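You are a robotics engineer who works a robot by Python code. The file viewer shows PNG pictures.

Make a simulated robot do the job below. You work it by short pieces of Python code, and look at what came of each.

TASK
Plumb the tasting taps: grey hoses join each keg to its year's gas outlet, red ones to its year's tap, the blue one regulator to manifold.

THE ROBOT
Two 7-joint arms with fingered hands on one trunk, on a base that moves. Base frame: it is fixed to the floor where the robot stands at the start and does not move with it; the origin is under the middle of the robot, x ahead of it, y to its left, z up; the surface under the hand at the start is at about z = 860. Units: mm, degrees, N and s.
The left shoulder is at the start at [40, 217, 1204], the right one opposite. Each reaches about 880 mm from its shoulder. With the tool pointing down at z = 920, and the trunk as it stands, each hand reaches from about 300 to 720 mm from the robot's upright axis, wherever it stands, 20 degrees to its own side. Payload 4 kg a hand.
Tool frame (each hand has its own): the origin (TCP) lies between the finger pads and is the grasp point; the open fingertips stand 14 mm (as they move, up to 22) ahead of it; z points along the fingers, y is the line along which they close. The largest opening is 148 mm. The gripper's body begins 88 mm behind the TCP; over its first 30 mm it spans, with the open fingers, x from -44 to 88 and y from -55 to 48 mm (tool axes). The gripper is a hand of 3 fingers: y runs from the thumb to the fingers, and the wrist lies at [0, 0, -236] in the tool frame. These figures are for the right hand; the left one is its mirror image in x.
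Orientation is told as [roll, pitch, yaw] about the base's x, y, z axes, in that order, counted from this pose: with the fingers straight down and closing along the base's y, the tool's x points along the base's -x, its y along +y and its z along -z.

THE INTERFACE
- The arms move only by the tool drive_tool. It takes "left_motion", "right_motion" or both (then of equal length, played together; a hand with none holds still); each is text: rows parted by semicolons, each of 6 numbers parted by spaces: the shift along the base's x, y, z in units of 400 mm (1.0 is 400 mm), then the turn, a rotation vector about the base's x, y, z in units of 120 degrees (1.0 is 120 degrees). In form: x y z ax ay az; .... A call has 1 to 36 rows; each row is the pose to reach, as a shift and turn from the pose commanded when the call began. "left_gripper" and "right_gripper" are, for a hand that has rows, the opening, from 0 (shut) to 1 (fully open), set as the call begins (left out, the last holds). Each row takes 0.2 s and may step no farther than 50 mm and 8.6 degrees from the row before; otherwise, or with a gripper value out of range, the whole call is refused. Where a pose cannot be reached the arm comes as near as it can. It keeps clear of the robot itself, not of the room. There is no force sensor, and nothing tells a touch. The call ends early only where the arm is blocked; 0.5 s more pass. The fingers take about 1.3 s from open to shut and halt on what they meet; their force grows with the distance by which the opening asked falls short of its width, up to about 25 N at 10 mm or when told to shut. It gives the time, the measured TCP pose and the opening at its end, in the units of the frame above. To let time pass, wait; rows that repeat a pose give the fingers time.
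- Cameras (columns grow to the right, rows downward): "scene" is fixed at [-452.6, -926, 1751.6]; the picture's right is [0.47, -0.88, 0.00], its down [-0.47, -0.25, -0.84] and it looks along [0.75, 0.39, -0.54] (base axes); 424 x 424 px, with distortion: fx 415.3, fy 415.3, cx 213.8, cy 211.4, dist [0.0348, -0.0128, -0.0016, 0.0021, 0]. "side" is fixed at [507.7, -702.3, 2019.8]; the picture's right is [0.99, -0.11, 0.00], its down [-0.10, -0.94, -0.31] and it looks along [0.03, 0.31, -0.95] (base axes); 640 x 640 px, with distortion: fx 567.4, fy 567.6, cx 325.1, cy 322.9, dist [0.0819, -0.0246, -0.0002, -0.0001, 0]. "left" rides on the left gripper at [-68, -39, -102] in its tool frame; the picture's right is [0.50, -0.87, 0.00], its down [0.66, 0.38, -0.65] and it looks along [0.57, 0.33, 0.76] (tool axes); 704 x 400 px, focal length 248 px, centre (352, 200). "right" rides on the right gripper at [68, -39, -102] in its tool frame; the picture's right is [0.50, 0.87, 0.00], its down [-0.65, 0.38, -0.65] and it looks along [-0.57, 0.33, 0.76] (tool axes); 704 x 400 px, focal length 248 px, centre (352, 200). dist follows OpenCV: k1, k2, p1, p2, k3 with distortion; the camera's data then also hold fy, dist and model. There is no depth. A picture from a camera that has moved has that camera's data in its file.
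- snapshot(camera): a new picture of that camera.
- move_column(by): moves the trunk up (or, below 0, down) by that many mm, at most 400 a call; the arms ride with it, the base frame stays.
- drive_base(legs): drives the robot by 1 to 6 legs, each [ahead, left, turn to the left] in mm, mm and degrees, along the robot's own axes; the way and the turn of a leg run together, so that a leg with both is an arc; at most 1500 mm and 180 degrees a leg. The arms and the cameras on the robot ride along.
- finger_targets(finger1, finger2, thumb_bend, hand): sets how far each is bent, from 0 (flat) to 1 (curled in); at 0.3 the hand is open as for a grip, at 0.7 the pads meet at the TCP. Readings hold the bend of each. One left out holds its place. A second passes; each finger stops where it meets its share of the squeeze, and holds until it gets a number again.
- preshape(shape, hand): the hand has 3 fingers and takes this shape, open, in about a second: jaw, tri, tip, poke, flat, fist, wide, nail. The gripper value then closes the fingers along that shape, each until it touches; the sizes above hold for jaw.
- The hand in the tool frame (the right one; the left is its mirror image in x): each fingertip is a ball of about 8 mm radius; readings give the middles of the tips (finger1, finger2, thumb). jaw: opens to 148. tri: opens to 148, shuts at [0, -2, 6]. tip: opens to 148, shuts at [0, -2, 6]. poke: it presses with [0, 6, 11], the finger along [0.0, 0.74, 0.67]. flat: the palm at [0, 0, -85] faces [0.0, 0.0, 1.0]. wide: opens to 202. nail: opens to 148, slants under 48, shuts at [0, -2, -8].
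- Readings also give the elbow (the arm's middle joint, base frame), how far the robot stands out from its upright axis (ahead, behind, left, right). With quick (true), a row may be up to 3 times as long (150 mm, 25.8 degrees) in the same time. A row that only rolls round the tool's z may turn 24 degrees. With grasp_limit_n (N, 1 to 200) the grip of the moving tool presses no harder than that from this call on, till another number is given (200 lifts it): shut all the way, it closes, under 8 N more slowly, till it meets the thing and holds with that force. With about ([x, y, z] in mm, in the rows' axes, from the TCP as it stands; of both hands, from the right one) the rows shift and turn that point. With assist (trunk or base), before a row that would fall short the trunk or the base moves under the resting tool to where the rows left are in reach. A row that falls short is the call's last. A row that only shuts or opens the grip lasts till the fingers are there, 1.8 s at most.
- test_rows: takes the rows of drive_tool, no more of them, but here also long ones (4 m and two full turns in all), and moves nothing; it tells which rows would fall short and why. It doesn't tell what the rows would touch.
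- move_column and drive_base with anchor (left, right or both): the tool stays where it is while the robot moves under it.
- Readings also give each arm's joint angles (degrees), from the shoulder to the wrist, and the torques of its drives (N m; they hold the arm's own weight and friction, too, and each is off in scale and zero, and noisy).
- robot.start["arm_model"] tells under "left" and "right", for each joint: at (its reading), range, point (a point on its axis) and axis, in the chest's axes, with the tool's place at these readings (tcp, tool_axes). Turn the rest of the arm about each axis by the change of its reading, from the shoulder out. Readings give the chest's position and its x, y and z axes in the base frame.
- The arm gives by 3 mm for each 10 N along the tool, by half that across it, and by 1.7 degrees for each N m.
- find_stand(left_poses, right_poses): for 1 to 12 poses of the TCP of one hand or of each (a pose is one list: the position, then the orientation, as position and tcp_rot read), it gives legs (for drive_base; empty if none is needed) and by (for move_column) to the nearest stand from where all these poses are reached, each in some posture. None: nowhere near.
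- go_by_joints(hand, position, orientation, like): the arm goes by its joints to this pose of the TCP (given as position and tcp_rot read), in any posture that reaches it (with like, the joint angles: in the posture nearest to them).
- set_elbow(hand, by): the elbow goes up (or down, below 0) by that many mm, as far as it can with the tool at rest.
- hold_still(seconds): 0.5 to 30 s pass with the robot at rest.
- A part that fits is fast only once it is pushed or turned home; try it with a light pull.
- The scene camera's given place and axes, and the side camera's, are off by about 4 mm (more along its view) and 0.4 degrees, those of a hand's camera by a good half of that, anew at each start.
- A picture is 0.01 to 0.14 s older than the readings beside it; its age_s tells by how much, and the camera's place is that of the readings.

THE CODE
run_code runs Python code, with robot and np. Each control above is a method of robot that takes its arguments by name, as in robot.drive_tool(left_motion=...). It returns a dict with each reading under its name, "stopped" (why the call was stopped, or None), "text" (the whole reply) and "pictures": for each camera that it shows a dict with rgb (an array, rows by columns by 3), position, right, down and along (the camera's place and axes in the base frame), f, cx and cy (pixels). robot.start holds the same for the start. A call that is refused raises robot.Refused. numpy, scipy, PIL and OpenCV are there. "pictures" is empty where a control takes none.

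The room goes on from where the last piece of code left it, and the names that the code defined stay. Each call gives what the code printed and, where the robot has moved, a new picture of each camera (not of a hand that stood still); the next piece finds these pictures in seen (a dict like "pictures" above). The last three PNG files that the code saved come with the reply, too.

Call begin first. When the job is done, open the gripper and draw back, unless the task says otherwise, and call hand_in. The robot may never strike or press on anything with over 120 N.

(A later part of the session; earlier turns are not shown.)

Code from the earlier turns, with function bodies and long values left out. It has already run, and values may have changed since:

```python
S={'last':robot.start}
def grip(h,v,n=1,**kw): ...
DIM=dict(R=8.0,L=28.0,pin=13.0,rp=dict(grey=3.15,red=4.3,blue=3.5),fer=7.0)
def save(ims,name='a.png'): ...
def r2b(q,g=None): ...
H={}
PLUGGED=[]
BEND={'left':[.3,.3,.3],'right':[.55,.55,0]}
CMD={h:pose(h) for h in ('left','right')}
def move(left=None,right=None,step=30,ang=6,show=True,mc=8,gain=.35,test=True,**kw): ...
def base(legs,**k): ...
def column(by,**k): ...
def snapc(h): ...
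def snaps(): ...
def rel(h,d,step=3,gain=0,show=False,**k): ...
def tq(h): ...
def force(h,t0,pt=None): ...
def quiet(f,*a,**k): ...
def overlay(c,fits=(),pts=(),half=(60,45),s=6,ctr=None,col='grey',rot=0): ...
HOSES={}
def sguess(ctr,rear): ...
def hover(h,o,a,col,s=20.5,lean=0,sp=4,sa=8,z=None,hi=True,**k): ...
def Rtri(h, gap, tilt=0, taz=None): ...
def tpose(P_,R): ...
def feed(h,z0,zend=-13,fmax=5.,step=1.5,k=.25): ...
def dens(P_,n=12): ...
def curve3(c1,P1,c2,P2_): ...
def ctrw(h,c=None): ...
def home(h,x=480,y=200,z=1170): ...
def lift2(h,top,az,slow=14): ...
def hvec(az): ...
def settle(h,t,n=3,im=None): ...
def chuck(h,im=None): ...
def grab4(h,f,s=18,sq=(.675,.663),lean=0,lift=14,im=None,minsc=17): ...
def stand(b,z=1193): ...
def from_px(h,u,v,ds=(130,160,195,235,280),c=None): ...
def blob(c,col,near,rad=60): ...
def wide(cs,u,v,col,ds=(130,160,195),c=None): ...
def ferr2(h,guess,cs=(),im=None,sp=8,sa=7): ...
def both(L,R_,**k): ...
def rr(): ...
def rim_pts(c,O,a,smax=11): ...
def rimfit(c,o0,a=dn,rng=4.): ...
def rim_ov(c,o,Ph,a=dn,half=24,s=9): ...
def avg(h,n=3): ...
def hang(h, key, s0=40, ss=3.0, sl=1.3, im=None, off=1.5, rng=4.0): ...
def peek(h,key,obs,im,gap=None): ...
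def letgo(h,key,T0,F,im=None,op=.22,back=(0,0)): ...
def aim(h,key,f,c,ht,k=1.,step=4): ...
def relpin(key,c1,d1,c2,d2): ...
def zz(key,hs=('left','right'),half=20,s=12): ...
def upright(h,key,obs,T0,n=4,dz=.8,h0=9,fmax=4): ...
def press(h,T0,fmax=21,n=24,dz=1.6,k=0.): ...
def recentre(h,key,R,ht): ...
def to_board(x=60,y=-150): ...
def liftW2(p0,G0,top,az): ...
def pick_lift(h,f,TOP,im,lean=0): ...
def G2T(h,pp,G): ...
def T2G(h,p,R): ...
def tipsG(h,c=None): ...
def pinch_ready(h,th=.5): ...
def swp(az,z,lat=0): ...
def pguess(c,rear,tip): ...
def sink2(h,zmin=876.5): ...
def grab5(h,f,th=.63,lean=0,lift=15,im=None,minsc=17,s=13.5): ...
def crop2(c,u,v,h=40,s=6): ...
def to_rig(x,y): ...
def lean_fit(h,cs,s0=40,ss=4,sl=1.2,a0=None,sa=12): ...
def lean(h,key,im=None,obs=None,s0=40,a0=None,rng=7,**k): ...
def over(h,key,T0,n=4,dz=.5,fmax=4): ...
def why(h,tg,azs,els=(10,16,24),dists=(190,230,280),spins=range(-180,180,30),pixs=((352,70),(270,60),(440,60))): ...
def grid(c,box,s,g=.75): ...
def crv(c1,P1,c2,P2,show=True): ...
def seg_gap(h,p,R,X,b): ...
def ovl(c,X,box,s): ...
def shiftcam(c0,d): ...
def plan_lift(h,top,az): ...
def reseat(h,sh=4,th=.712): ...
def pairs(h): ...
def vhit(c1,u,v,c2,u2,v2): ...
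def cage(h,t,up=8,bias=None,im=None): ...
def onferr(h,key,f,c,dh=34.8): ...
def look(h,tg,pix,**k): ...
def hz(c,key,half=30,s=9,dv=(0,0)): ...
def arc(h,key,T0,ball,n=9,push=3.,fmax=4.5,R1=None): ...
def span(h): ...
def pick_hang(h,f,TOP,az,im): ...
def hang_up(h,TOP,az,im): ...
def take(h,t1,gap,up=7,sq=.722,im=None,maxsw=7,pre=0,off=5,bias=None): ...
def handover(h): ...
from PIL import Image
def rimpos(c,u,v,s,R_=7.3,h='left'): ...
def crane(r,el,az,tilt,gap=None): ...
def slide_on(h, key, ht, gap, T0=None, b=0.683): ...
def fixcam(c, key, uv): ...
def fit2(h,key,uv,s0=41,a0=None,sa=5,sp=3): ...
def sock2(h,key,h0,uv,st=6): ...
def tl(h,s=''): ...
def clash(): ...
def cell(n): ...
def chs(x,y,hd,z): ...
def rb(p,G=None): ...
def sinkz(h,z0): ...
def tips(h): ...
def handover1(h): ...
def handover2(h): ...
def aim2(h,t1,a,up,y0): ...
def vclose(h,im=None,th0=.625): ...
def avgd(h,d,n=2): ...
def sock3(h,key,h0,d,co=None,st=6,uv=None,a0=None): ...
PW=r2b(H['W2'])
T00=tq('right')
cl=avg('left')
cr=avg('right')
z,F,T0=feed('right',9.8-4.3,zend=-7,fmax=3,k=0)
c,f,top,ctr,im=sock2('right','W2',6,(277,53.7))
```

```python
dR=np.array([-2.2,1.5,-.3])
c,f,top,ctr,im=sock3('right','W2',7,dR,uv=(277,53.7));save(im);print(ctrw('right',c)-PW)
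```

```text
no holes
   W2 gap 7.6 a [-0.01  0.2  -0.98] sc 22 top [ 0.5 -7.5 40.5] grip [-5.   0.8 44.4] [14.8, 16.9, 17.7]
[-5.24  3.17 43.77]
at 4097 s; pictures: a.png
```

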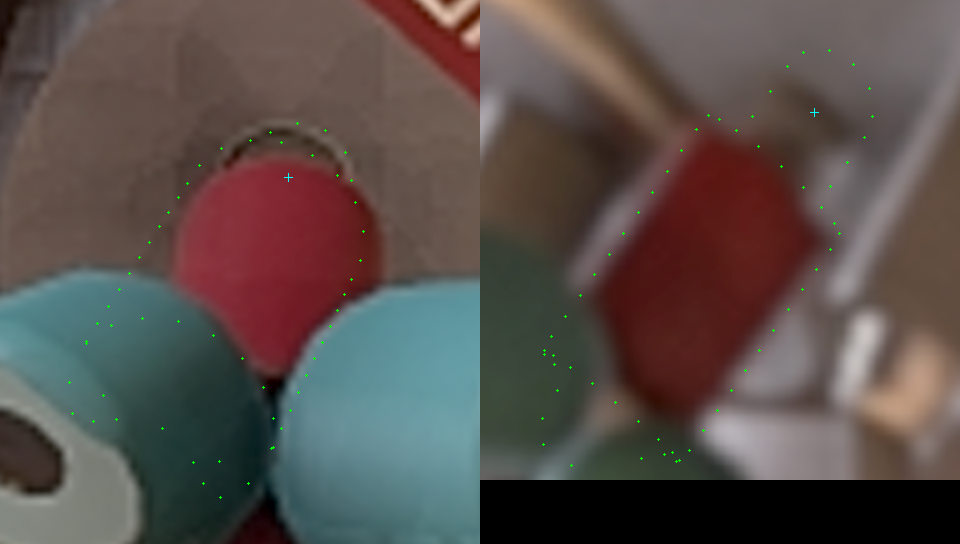

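```python
for i in range(3):
    quiet(rel,'right',[1.3,-.5,-.3],step=3);print(force('right',T0).round(1))
F=press('right',T0,fmax=10,dz=1.2)
c,f,top,ctr,im=sock3('right','W2',3,dR,uv=(277,53.7));save(im);print(ctrw('right',c)-PW)
```

```text
[-1.2 -0.3  3.2]
[-1.7 -0.9  3.1]
[-2.3 -0.3  3.5]
  press [4.0, 4.4, 3.6, 7.7, 7.1, 9.2, 11.0] lat [-2.8  3.5]
no holes
   W2 gap 2.6 a [-0.17  0.14 -0.97] sc 18 top [ 7.  -6.  35.4] grip [ 0.3 -3.4 39.4] [12.6, 16.4, 17.0]
[-1.09  3.51 38.78]
at 4104 s; pictures: scene, right, side, a.png
```

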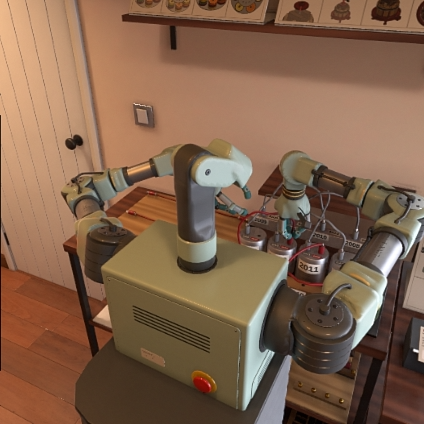

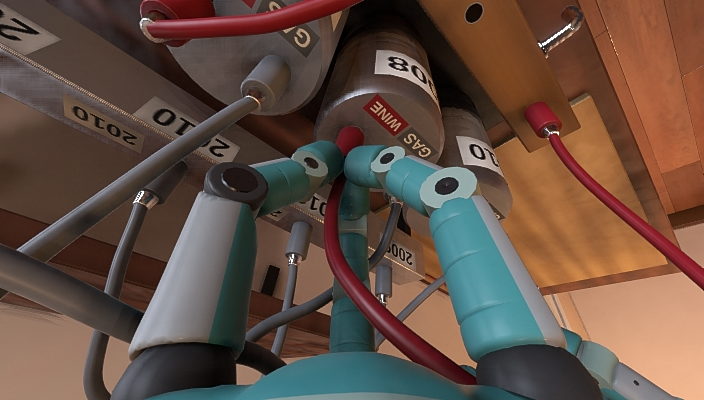

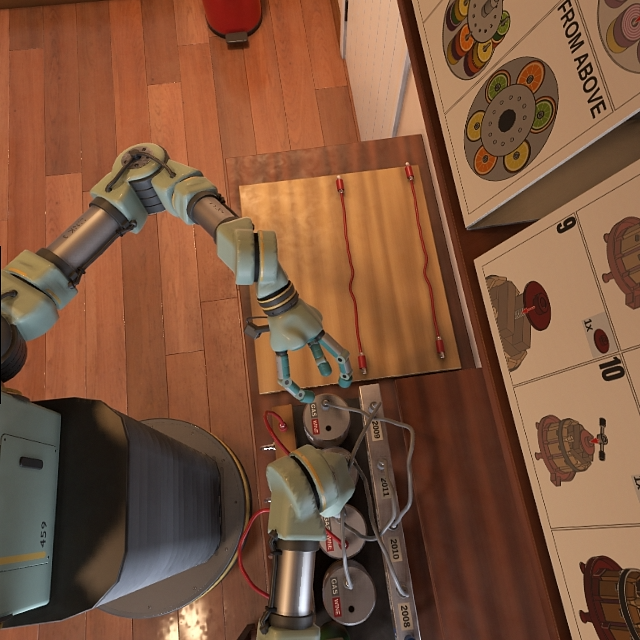

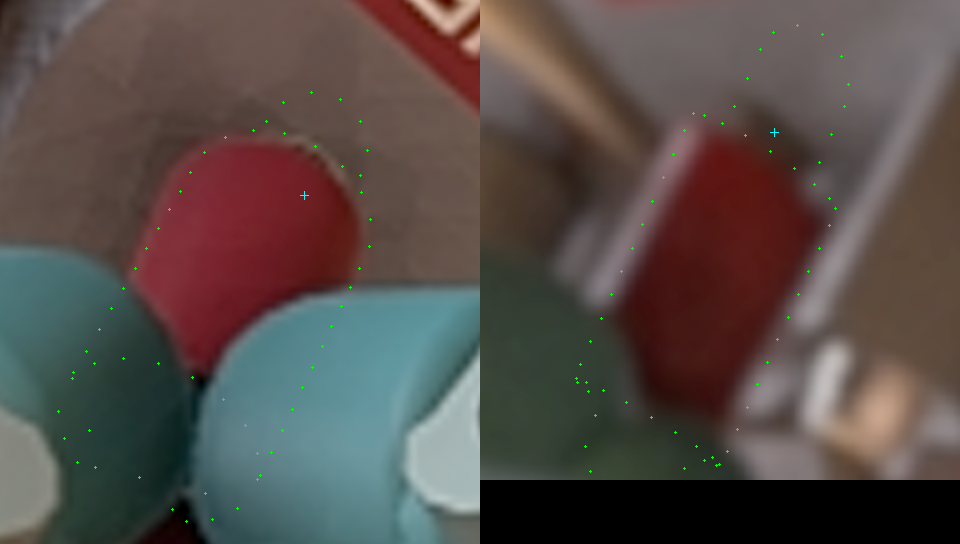

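```python
for i in range(3):
    quiet(rel,'right',[-1.,1.4,.3],step=3);print(force('right',T0).round(1))
c,f,top,ctr,im=sock3('right','W2',3,dR,uv=(277,53.7));save(im);print(ctrw('right',c)-PW)
```

```text
[-1.1  1.  11. ]
[-0.5 -1.   7.8]
[-0.8 -4.3  7. ]
no holes
   W2 gap 2.7 a [-0.07  0.05 -1.  ] sc 20 top [ 3.1 -1.3 36.3] grip [-1.4  3.7 39.2] [11.1, 15.9, 17.4]
[-2.95  3.94 37.44]
at 4105 s; pictures: scene, side, a.png
```

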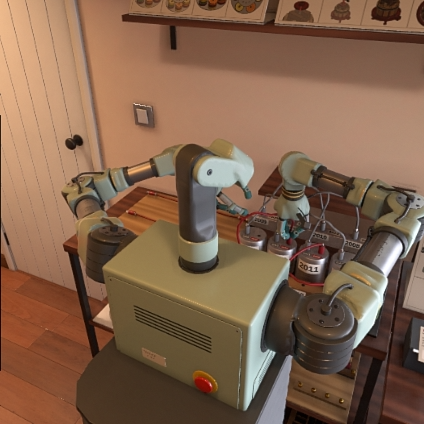

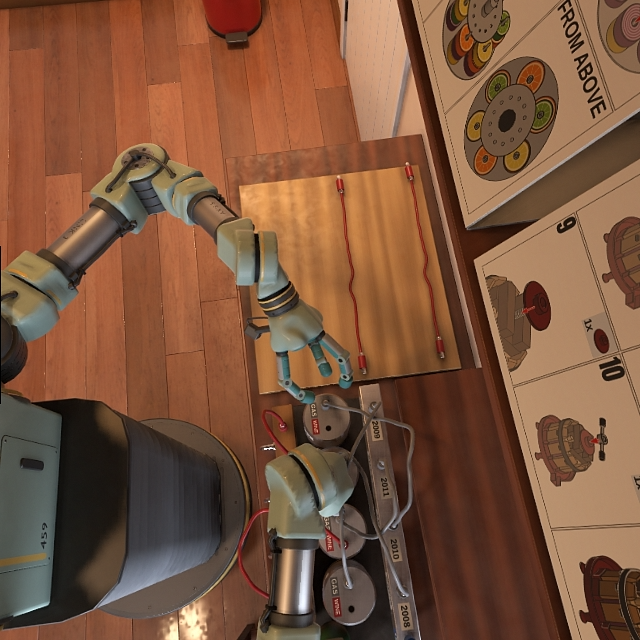

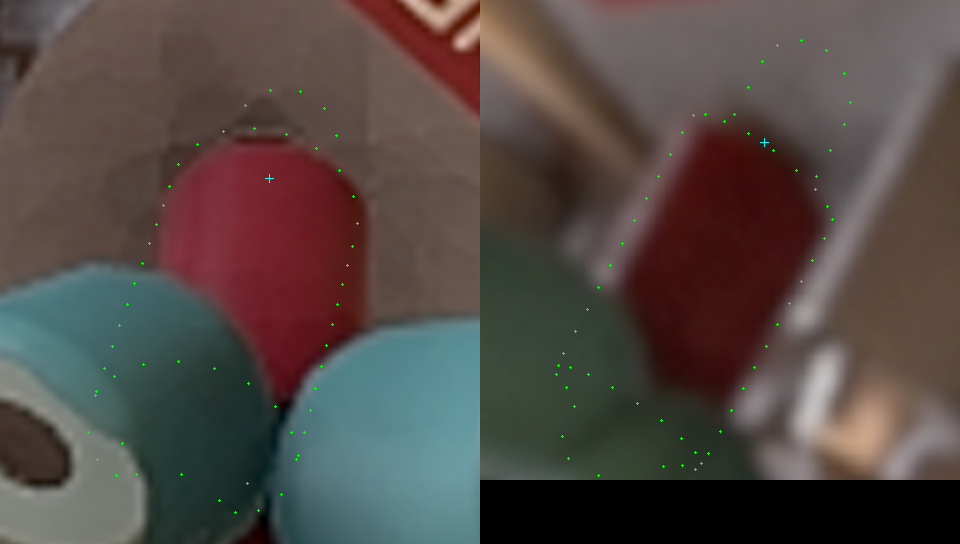

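```python
quiet(rel,'right',[.3,-1.4,0],step=3);print(force('right',T0).round(1))
F=press('right',T0,fmax=25,dz=1.4,k=.12)
c,f,top,ctr,im=sock3('right','W2',1,dR,uv=(277,53.7));save(im);print(ctrw('right',c)-PW)
```

```text
[-1.3 -3.3  7. ]
  press [9.8, 11.9, 11.7, 13.0, 14.8, 14.8, 20.0, 24.0, 22.5, 27.0] lat [-0.9 -2.3]
no holes
   W2 gap -1.2 a [-0.29 -0.03 -0.96] sc 21 top [ 9.8  1.3 31.1] grip [-2.4  1.8 33.8] [10.9, 16.5, 17.9]
[-4.02  3.92 32.53]
at 4112 s; pictures: scene, right, side, a.png
```

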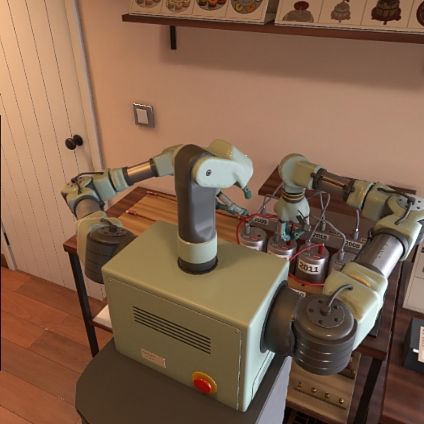

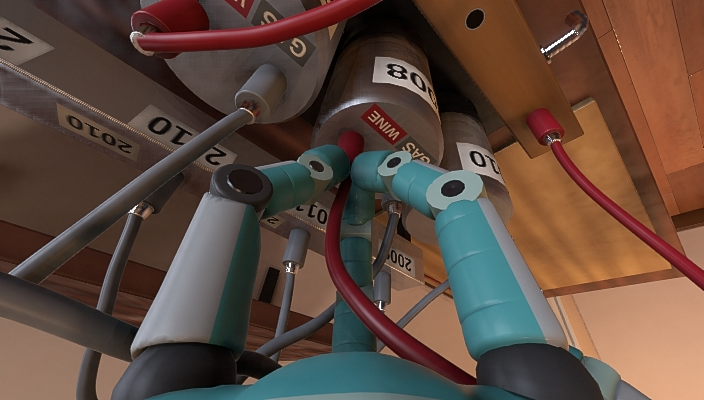

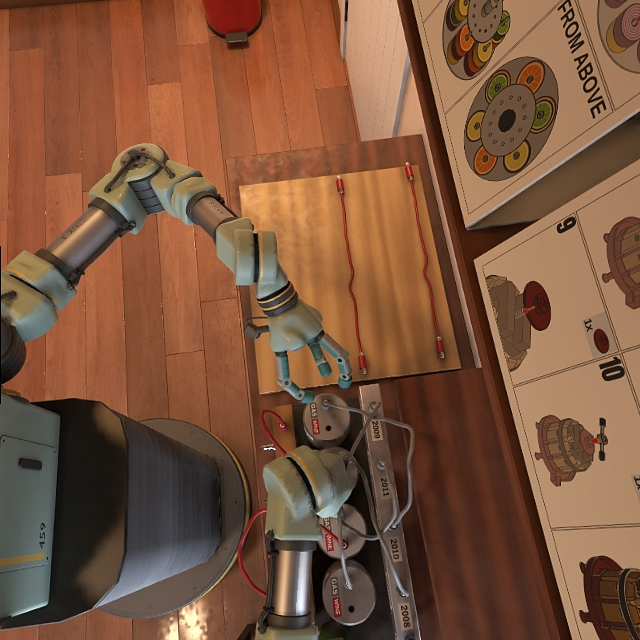

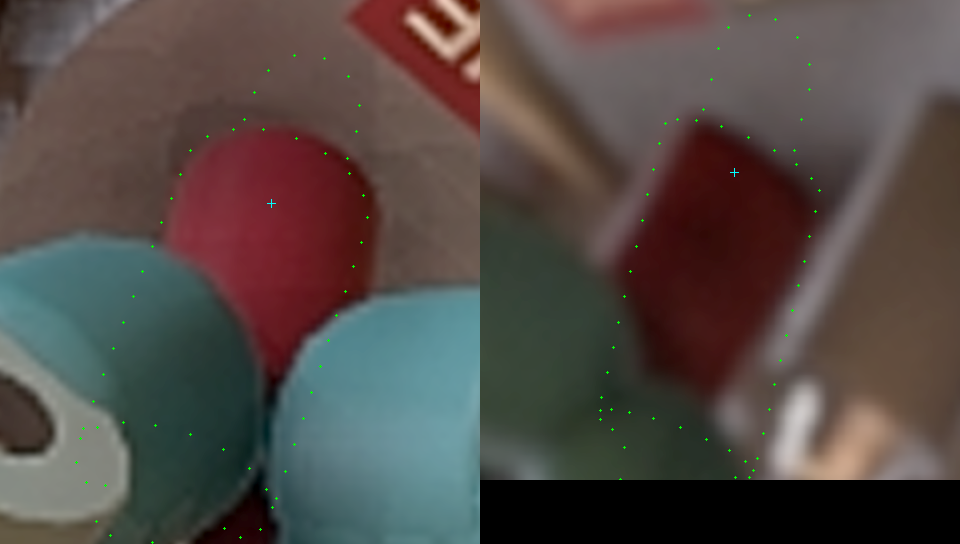

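```python
im=[]
letgo('right','W2',T0,F,im,op=.2)
cl=avg('left');im.append(hz(cl,'W2',half=35,s=7,dv=(-8,14)))
save(im)
```

```text
pull [11.1, 8.9, 5.5, 1.8, -1.1, -2.1, -5.9]
   W2 gap 2.3 x [ 0.18 -0.4   2.3   1.84  1.05] sc 37.5 holes 1 [-2.92  0.11  0.08]
no holes
  hole px [276.3  48.9]
at 4123 s; pictures: scene, right, side, a.png
```

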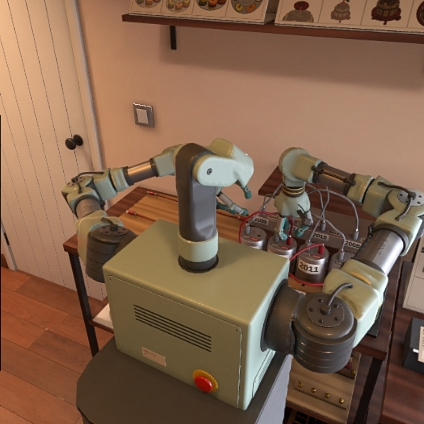

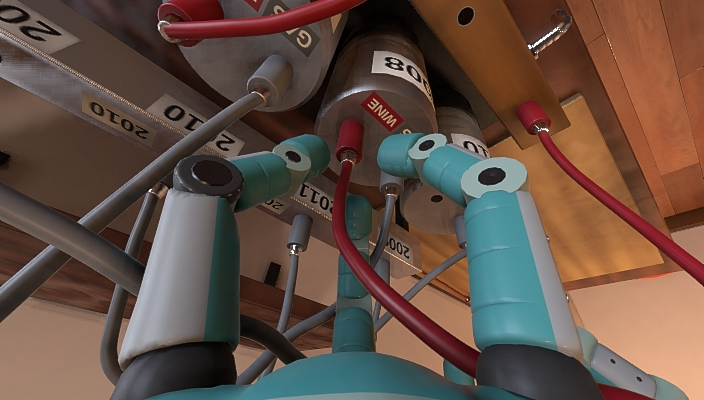

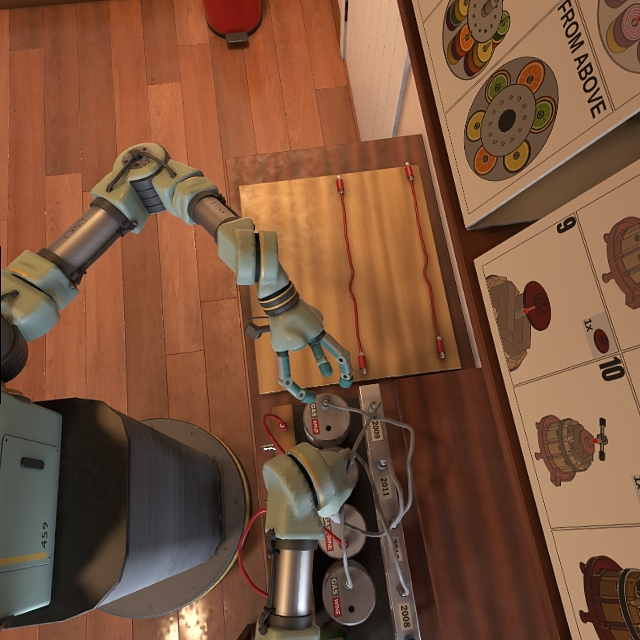

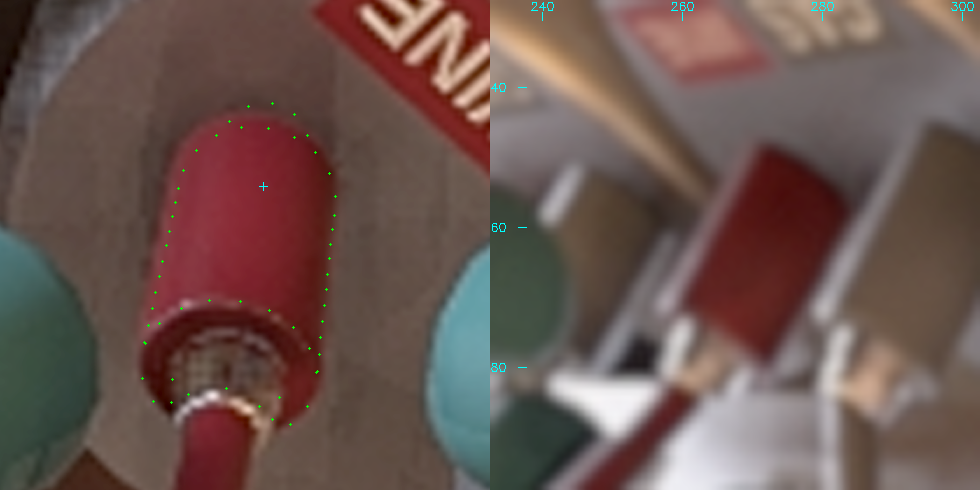

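```python
PLUGGED.append('W2') if isinstance(PLUGGED,list) else PLUGGED.add('W2')
quiet(rel,'right',[-2,0,12],step=6,gain=.5)
grip('right',.33);BEND['right']=[.7-.385*.33]*3
T00=tq('right')
quiet(rel,'right',[-10,-5,35],step=8,gain=.5);print(force('right',T00).round(1))
quiet(rel,'right',[-15,-5,35],step=8,gain=.5);print(force('right',T00).round(1))
cl=snapc('left');save([cl['rgb']])
```

```text
[ 0.1  1.2 -0.1]
[-0.5  0.2  1.4]
at 4128 s; pictures: scene, right, side, a.png
```

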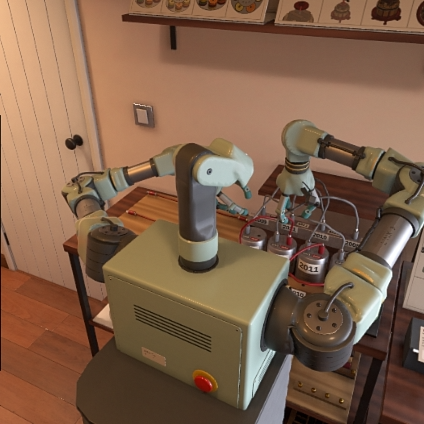

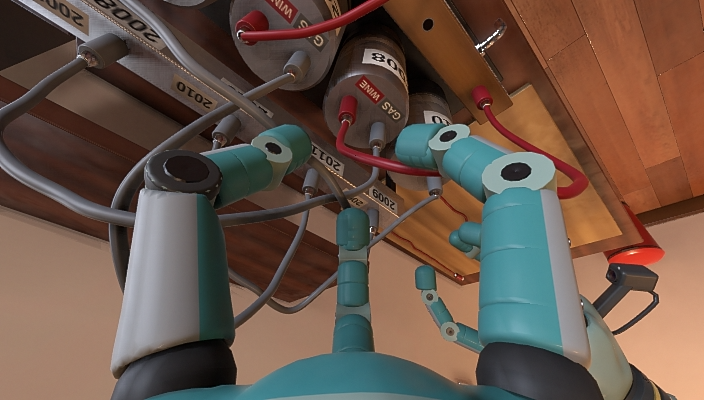

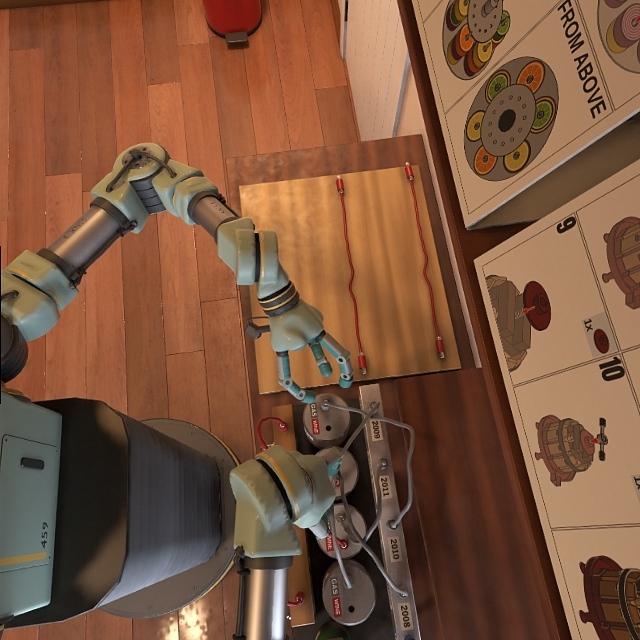

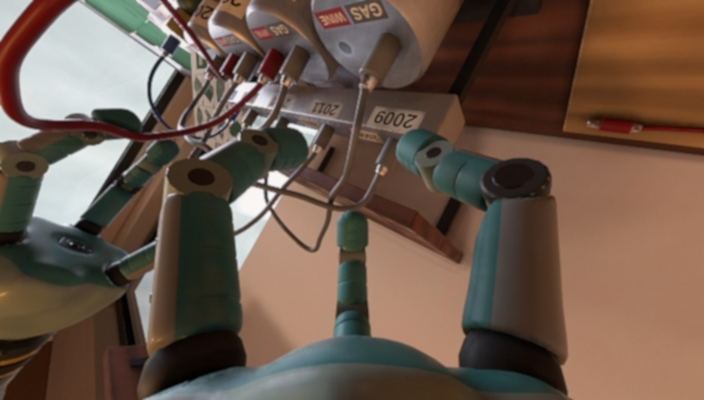

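```python
quiet(rel,'right',[-10,0,40],step=10,gain=.5);print(force('right',T00).round(1))
VR1=avg('right');VL1=avg('left')
quiet(rel,'left',[-10,10,70],step=15,gain=.5)
VL2=avg('left')
save([VR1['rgb'],VL2['rgb']],'a.png')
print(CMD['left'][0],CMD['right'][0])
print({k:np.array(v).shape for k,v in HOSES.items()})
```

```text
[-0.9  0.5  1.7]
no holes
no holes
[ 518.17 -488.54 1169.5 ] [ 486.67 -665.42 1185.78]
{'B': (48, 3), 'blue': (25, 3), 'C': (40, 3), 'A': (40, 3), 'R3': (48, 3), 'D': (108, 3), 'R2': (72, 3)}
at 4131 s; pictures: scene, right, left, side, a.png
```

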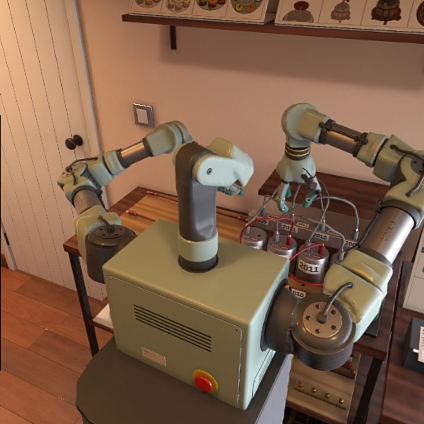

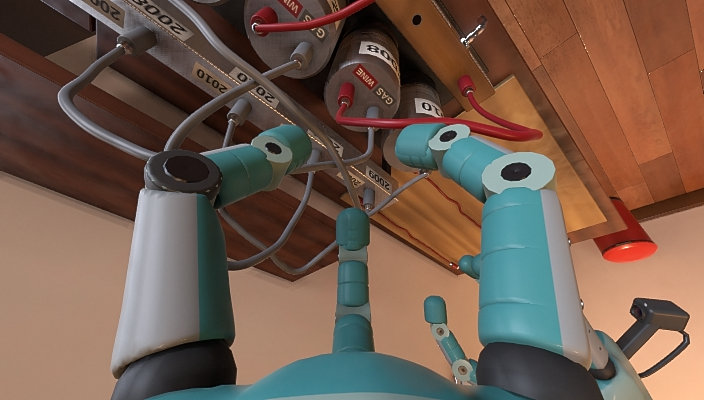

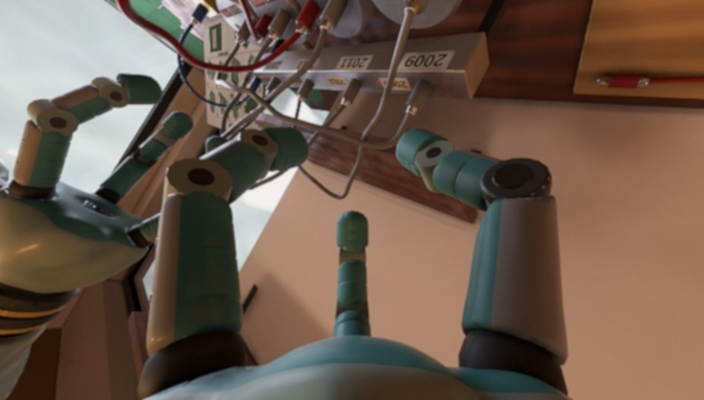

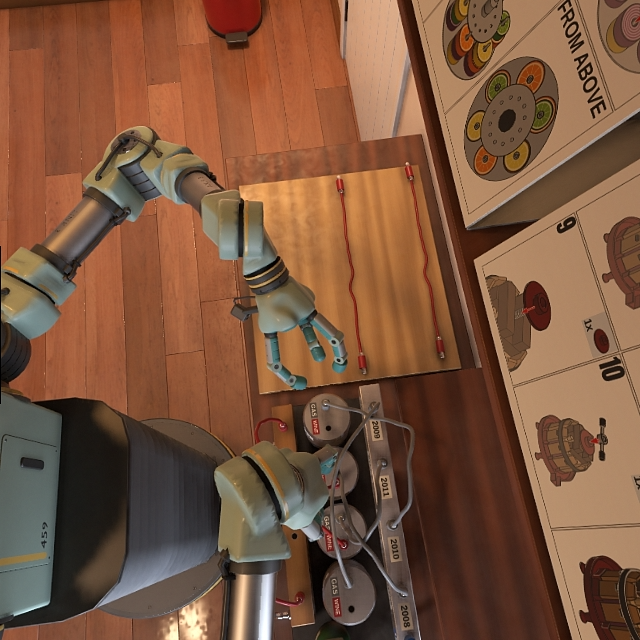

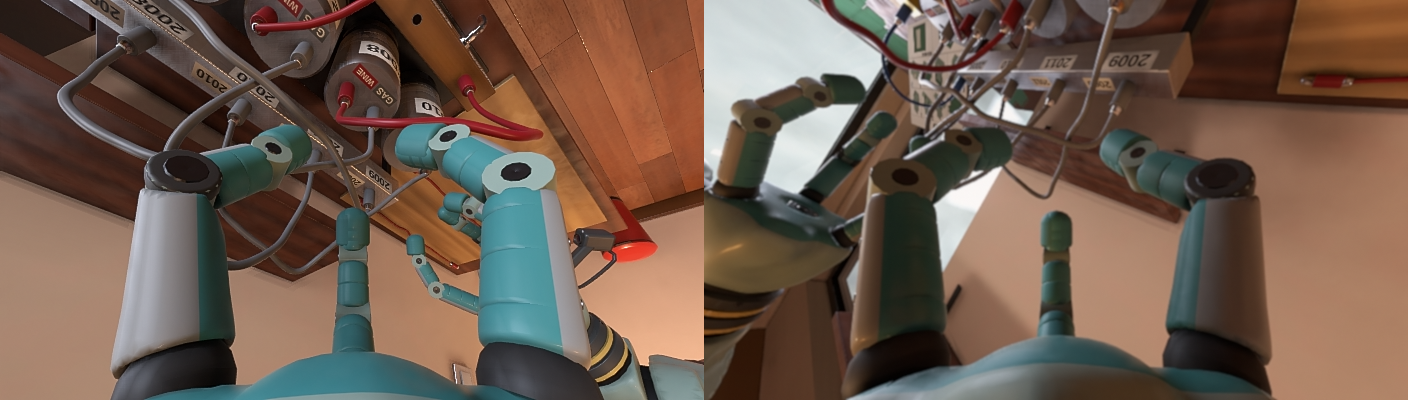

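```python
import linecache
keys=sorted([int(k[4:]) for k in linecache.cache if k.startswith('code')]);print(keys[-1])
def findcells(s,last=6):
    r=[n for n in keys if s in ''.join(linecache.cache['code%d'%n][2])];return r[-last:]
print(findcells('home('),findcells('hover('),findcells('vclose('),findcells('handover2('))
quiet(rel,'right',[0,0,25],step=10,gain=.5)
b=S['last']['robot x, y, heading'];base([[-150-b[0],0,0]])
S['side']=snaps()
save([grid(S['side'],(370,640,220,440),4)])
```

```text
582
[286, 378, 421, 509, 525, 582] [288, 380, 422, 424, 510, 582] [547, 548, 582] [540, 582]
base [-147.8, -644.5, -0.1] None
at 4133 s; pictures: scene, right, left, side, a.png
```

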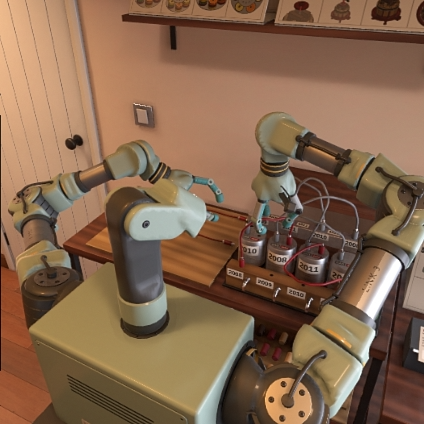

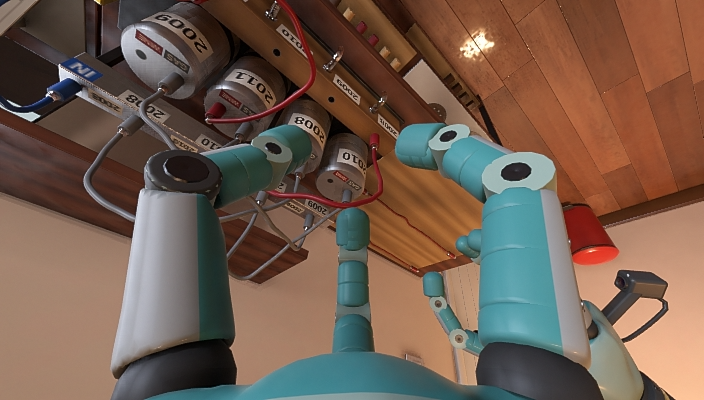

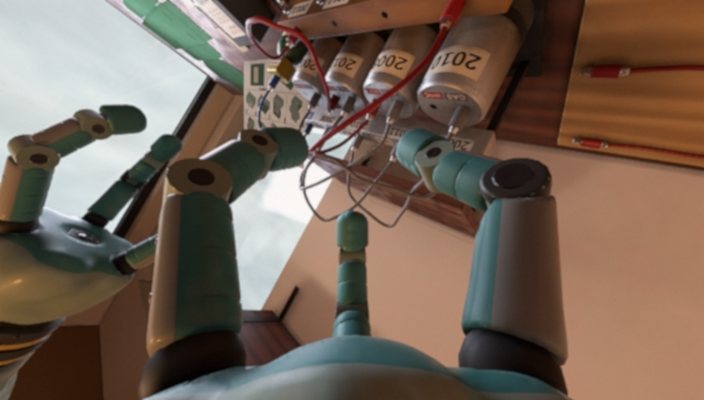

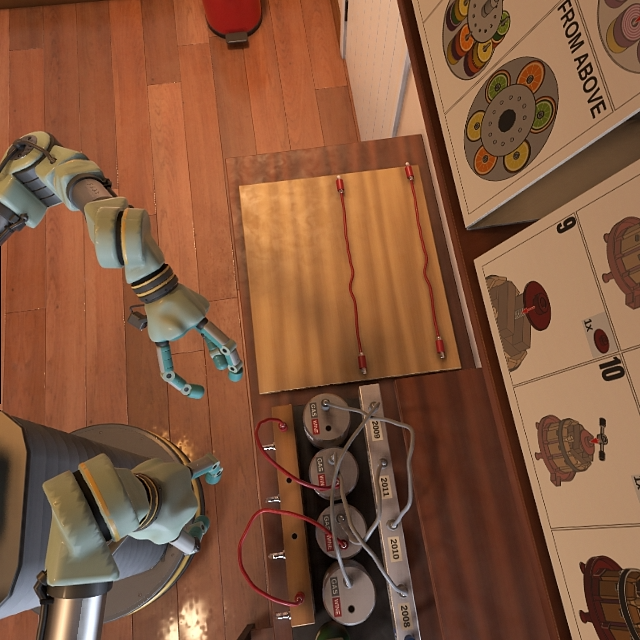

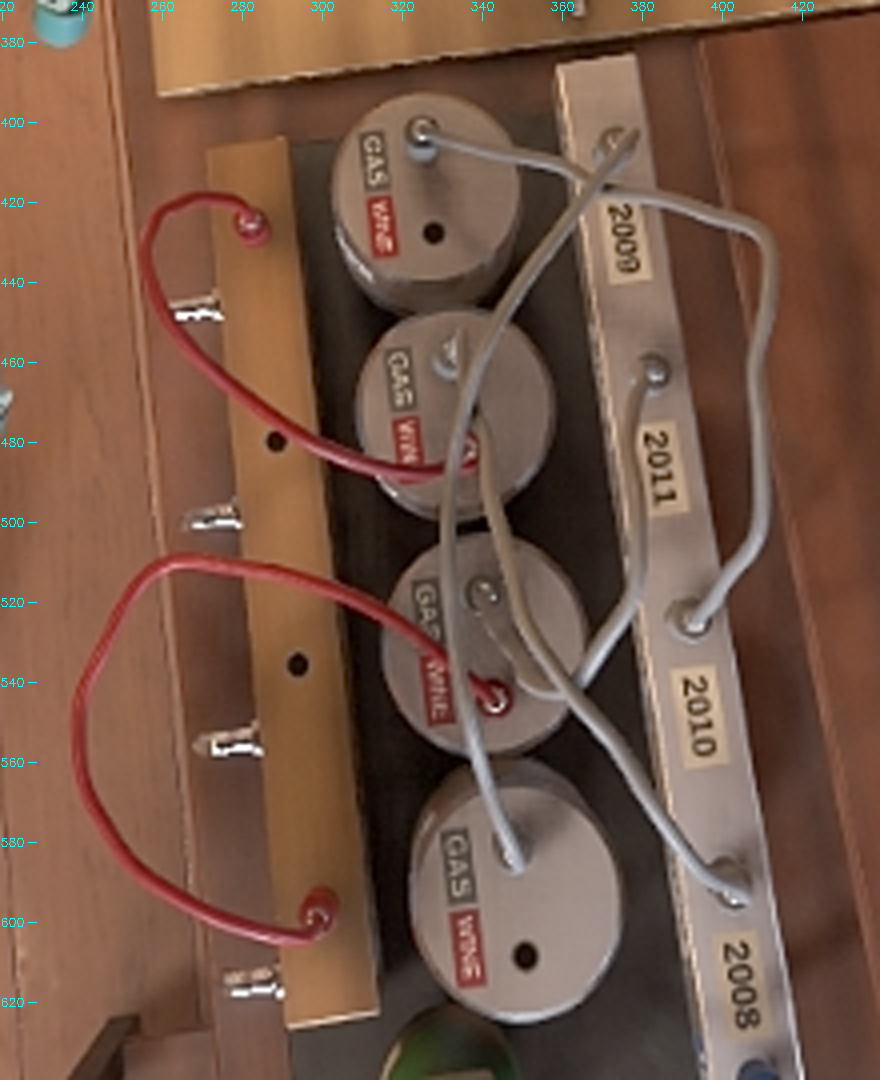

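```python
Ps=[(281,421),(278,419),(268,418),(259,424),(256,436),(260,450),(270,462),(283,472),(298,482),(314,487),(328,488),(336,485)]
Pr=[(470,96),(474,103),(495,117),(520,127),(540,134),(525,136),(490,130),(450,124),(400,123),(360,122),(342,118),(342,105)]
out=curve3(S['side'],Ps,VR1,Pr)
for o in out: print(o[0].round(),round(o[1],1),o[2])
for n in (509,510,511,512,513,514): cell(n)
```

```text
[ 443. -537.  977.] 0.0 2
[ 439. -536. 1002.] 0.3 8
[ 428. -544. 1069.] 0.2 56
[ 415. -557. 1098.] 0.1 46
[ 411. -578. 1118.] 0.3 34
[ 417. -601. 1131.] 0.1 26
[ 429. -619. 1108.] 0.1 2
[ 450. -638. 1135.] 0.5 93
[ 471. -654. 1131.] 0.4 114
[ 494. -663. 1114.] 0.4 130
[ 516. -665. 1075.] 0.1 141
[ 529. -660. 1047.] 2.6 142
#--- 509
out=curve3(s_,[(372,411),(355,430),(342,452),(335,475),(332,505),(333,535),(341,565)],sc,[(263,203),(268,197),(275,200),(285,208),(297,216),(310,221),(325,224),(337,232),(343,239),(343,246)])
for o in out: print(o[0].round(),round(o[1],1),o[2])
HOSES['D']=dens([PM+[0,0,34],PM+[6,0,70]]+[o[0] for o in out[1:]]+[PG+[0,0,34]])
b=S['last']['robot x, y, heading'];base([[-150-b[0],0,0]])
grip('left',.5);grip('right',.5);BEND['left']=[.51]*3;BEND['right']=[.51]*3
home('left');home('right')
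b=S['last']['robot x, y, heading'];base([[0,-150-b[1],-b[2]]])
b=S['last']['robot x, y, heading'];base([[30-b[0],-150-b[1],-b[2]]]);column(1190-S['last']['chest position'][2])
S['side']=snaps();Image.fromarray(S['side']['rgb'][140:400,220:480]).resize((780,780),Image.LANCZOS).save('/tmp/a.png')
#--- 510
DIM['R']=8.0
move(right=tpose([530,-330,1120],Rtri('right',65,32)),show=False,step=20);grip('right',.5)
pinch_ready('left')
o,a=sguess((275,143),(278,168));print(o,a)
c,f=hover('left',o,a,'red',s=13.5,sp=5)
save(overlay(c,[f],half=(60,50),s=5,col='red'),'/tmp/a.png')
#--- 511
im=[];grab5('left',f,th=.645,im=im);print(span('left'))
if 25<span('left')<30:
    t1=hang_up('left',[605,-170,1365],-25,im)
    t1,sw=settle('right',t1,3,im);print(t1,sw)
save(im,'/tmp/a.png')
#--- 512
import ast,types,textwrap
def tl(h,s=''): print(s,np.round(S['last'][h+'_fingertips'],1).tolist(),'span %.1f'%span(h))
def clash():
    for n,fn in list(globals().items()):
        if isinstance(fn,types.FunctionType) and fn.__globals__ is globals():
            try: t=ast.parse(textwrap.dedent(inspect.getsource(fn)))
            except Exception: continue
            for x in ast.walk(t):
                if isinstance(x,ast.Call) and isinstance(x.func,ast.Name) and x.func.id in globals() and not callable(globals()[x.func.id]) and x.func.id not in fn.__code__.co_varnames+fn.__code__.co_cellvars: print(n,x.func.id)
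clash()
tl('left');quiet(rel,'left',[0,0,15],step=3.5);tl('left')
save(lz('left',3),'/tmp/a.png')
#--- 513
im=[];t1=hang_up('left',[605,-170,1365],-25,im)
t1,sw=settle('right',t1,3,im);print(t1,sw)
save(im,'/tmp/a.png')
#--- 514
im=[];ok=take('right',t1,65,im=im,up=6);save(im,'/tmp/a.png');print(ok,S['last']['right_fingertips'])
at 4133 s; pictures: none, as the robot has not moved
```

```python
PT,PW=r2b(H['T1']),r2b(H['W2'])
HOSES['R2']=dens([PT+[0,0,34],[439,-536,1002],[428,-544,1065],[415,-557,1098],[411,-578,1118],[417,-601,1131],[430,-620,1135],[450,-638,1135],[471,-654,1131],[494,-663,1114],[516,-665,1078],PW+[0,0,34]])
grip('left',.5);grip('right',.5);BEND['left']=[.51]*3;BEND['right']=[.51]*3
home('left');home('right')
b=S['last']['robot x, y, heading'];base([[0,-150-b[1],-b[2]]])
b=S['last']['robot x, y, heading'];base([[30-b[0],-150-b[1],-b[2]]]);column(1190-S['last']['chest position'][2])
S['side']=snaps();Image.fromarray(S['side']['rgb'][140:400,220:480]).resize((780,780),Image.LANCZOS).save('/tmp/a.png')
```

```text
plan [105.  54. -78. 122. 122. -99.  70.] 0.0
left [ 332.3 -444.5 1169.7] [  30.    -0.3 -120.2] gap 73.6 q [105  55 -78 123 122 -98  70] elb [ 114 -144 1293]
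plan [104.  56. -78. 122. 122. -99.  69.] 0.0
right [ 332.8 -844.4 1170.1] [ 30.1   0.2 -60. ] gap 73.4 q [106  56 -79 123 122 -98  70] elb [  112 -1145  1294]
base [-148.2, -150.4, 0.3] None
base [21.3, -144.9, -0.2] None
chest [30.9, -146.4, 1190.8] None
at 4147 s; pictures: scene, right, left, side, a.png
```

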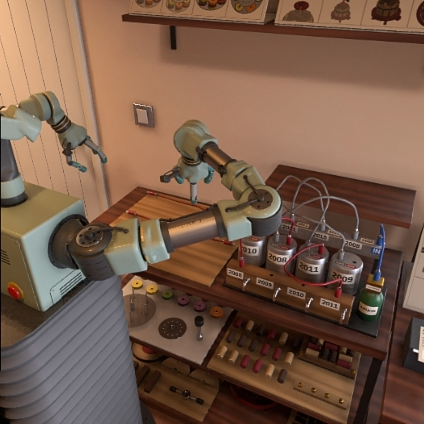

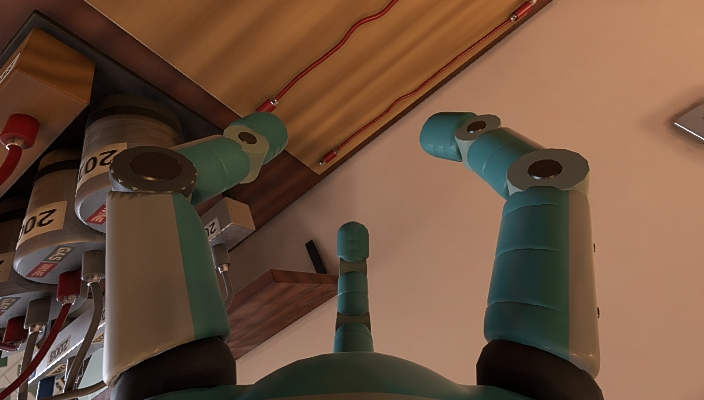

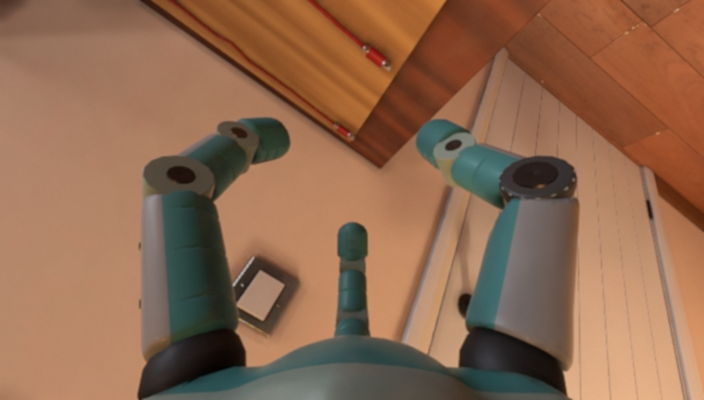

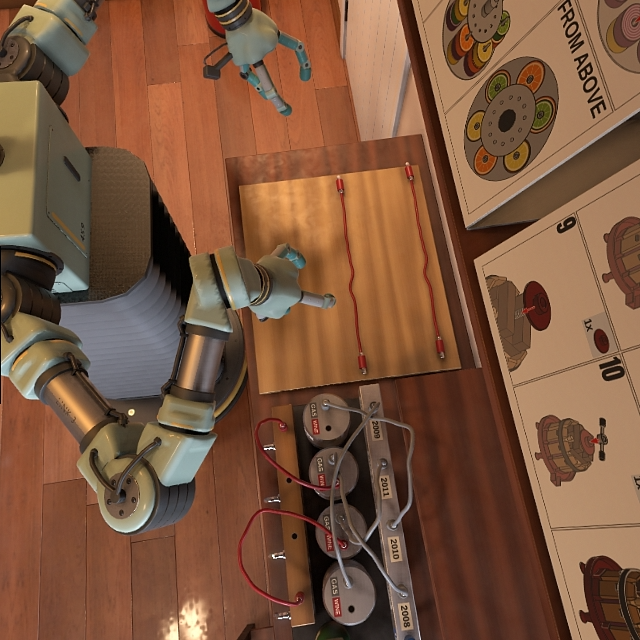

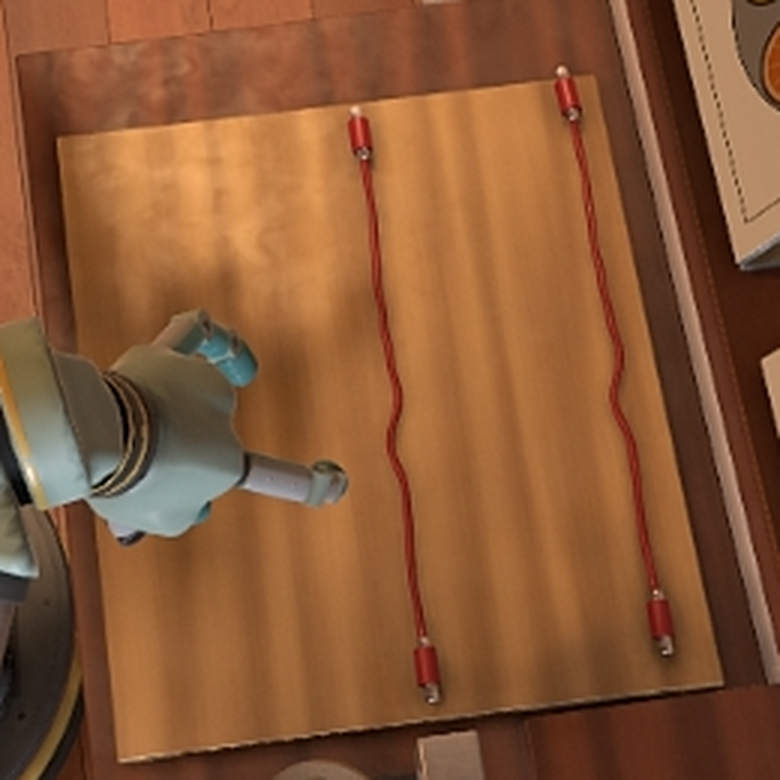

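```python
DIM['R']=8.0
move(right=tpose([530,-330,1120],Rtri('right',65,32)),show=False,step=20);grip('right',.5)
pinch_ready('left')
o,a=sguess((358,133),(362,157));print(o,a)
c,f=hover('left',o,a,'red',s=13.5,sp=5)
save(overlay(c,[f],half=(60,50),s=5,col='red'),'/tmp/a.png')
```

```text
[612.05  22.7  875.7 ] [-0.04  1.    0.  ]
left hover [612.56  15.1  875.9 ] [-0.05  1.    0.04] 33.9
at 4159 s; pictures: scene, right, left, side, a.png
```

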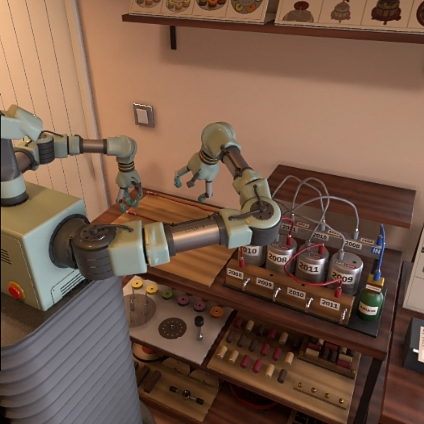

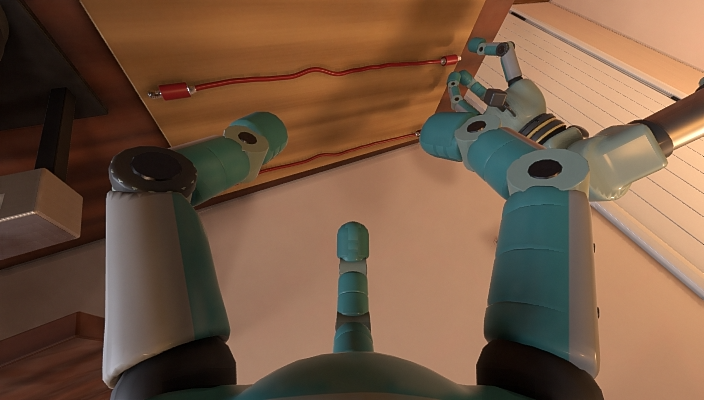

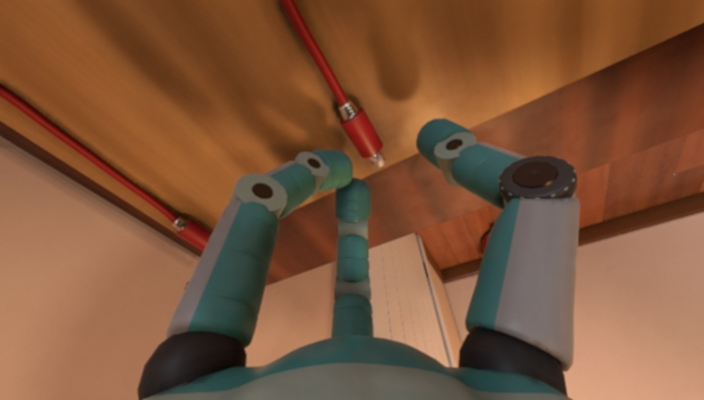

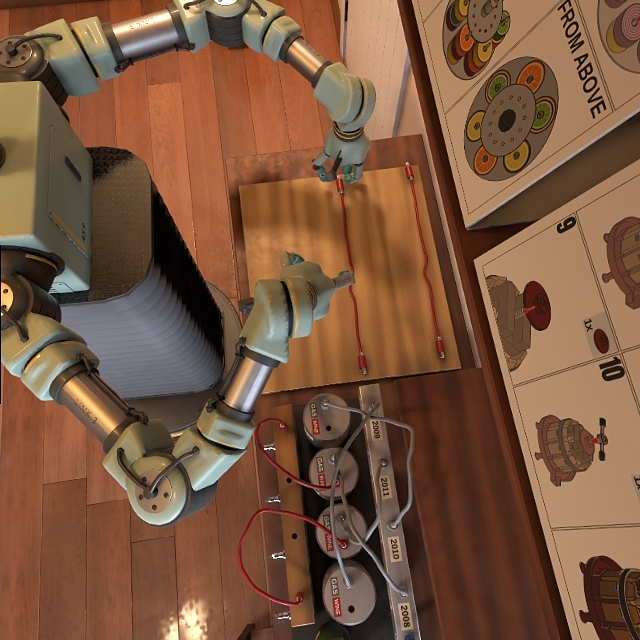

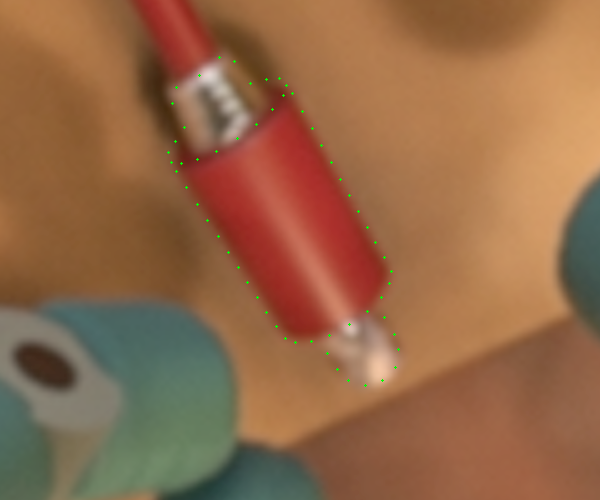

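```python
im=[];grab5('left',f,th=.645,im=im);print(span('left'))
if 25<span('left')<30:
    t1=hang_up('left',[605,-170,1365],-25,im)
    t1,sw=settle('right',t1,3,im);print(t1,sw)
save(im,'/tmp/a.png')
```

```text
left low [ 0.1  12.74 22.27] [-0.    1.   -0.03] 34.6
  sink [881.8 880.3 879.3 879.  878.8 880.4 878.9 878.6 878.4 878.4] [-0.6 -0.4  0.1  0.2 -0.6  0.5  1.8  1.5  1.5]
 shut [[-6.8, 6.7, 6.0], [7.9, 7.1, 6.6], [-0.6, -19.6, 5.0]] span 26.5
 lift [[-7.0, 2.7, 6.0], [6.6, 2.9, 5.4], [0.2, -23.6, 5.3]] span 26.4
26.400000000000002
(array([ 129.,   25., -102.,  119.,   48.,  -73.,   33.]), np.float64(0.0), [153, 132, 136, 178])
 up [[-6.4, 2.4, 4.5], [6.6, 2.9, 5.4], [0.2, -23.6, 5.3]] span 26.2
  top [ 613.4 -164.3  961.4] tool [ 7.7 46.4 43.6] a [-0.07 -0.06 -1.  ] sc 40 t 4188.2
  top [ 614.  -163.7  961. ] tool [ 7.4 46.9 44.3] a [-0.08 -0.08 -0.99] sc 40 t 4188.2
  top [ 614.2 -163.5  960.8] tool [ 7.2 47.  44.6] a [-0.07 -0.07 -0.99] sc 40 t 4188.7
  top [ 614.3 -163.2  960.6] tool [ 7.3 47.2 45. ] a [-0.07 -0.08 -0.99] sc 40 t 4189.2
[ 614.16 -163.49  960.83] [0.33 0.51 0.38]
at 4189 s; pictures: scene, right, left, side, a.png
```

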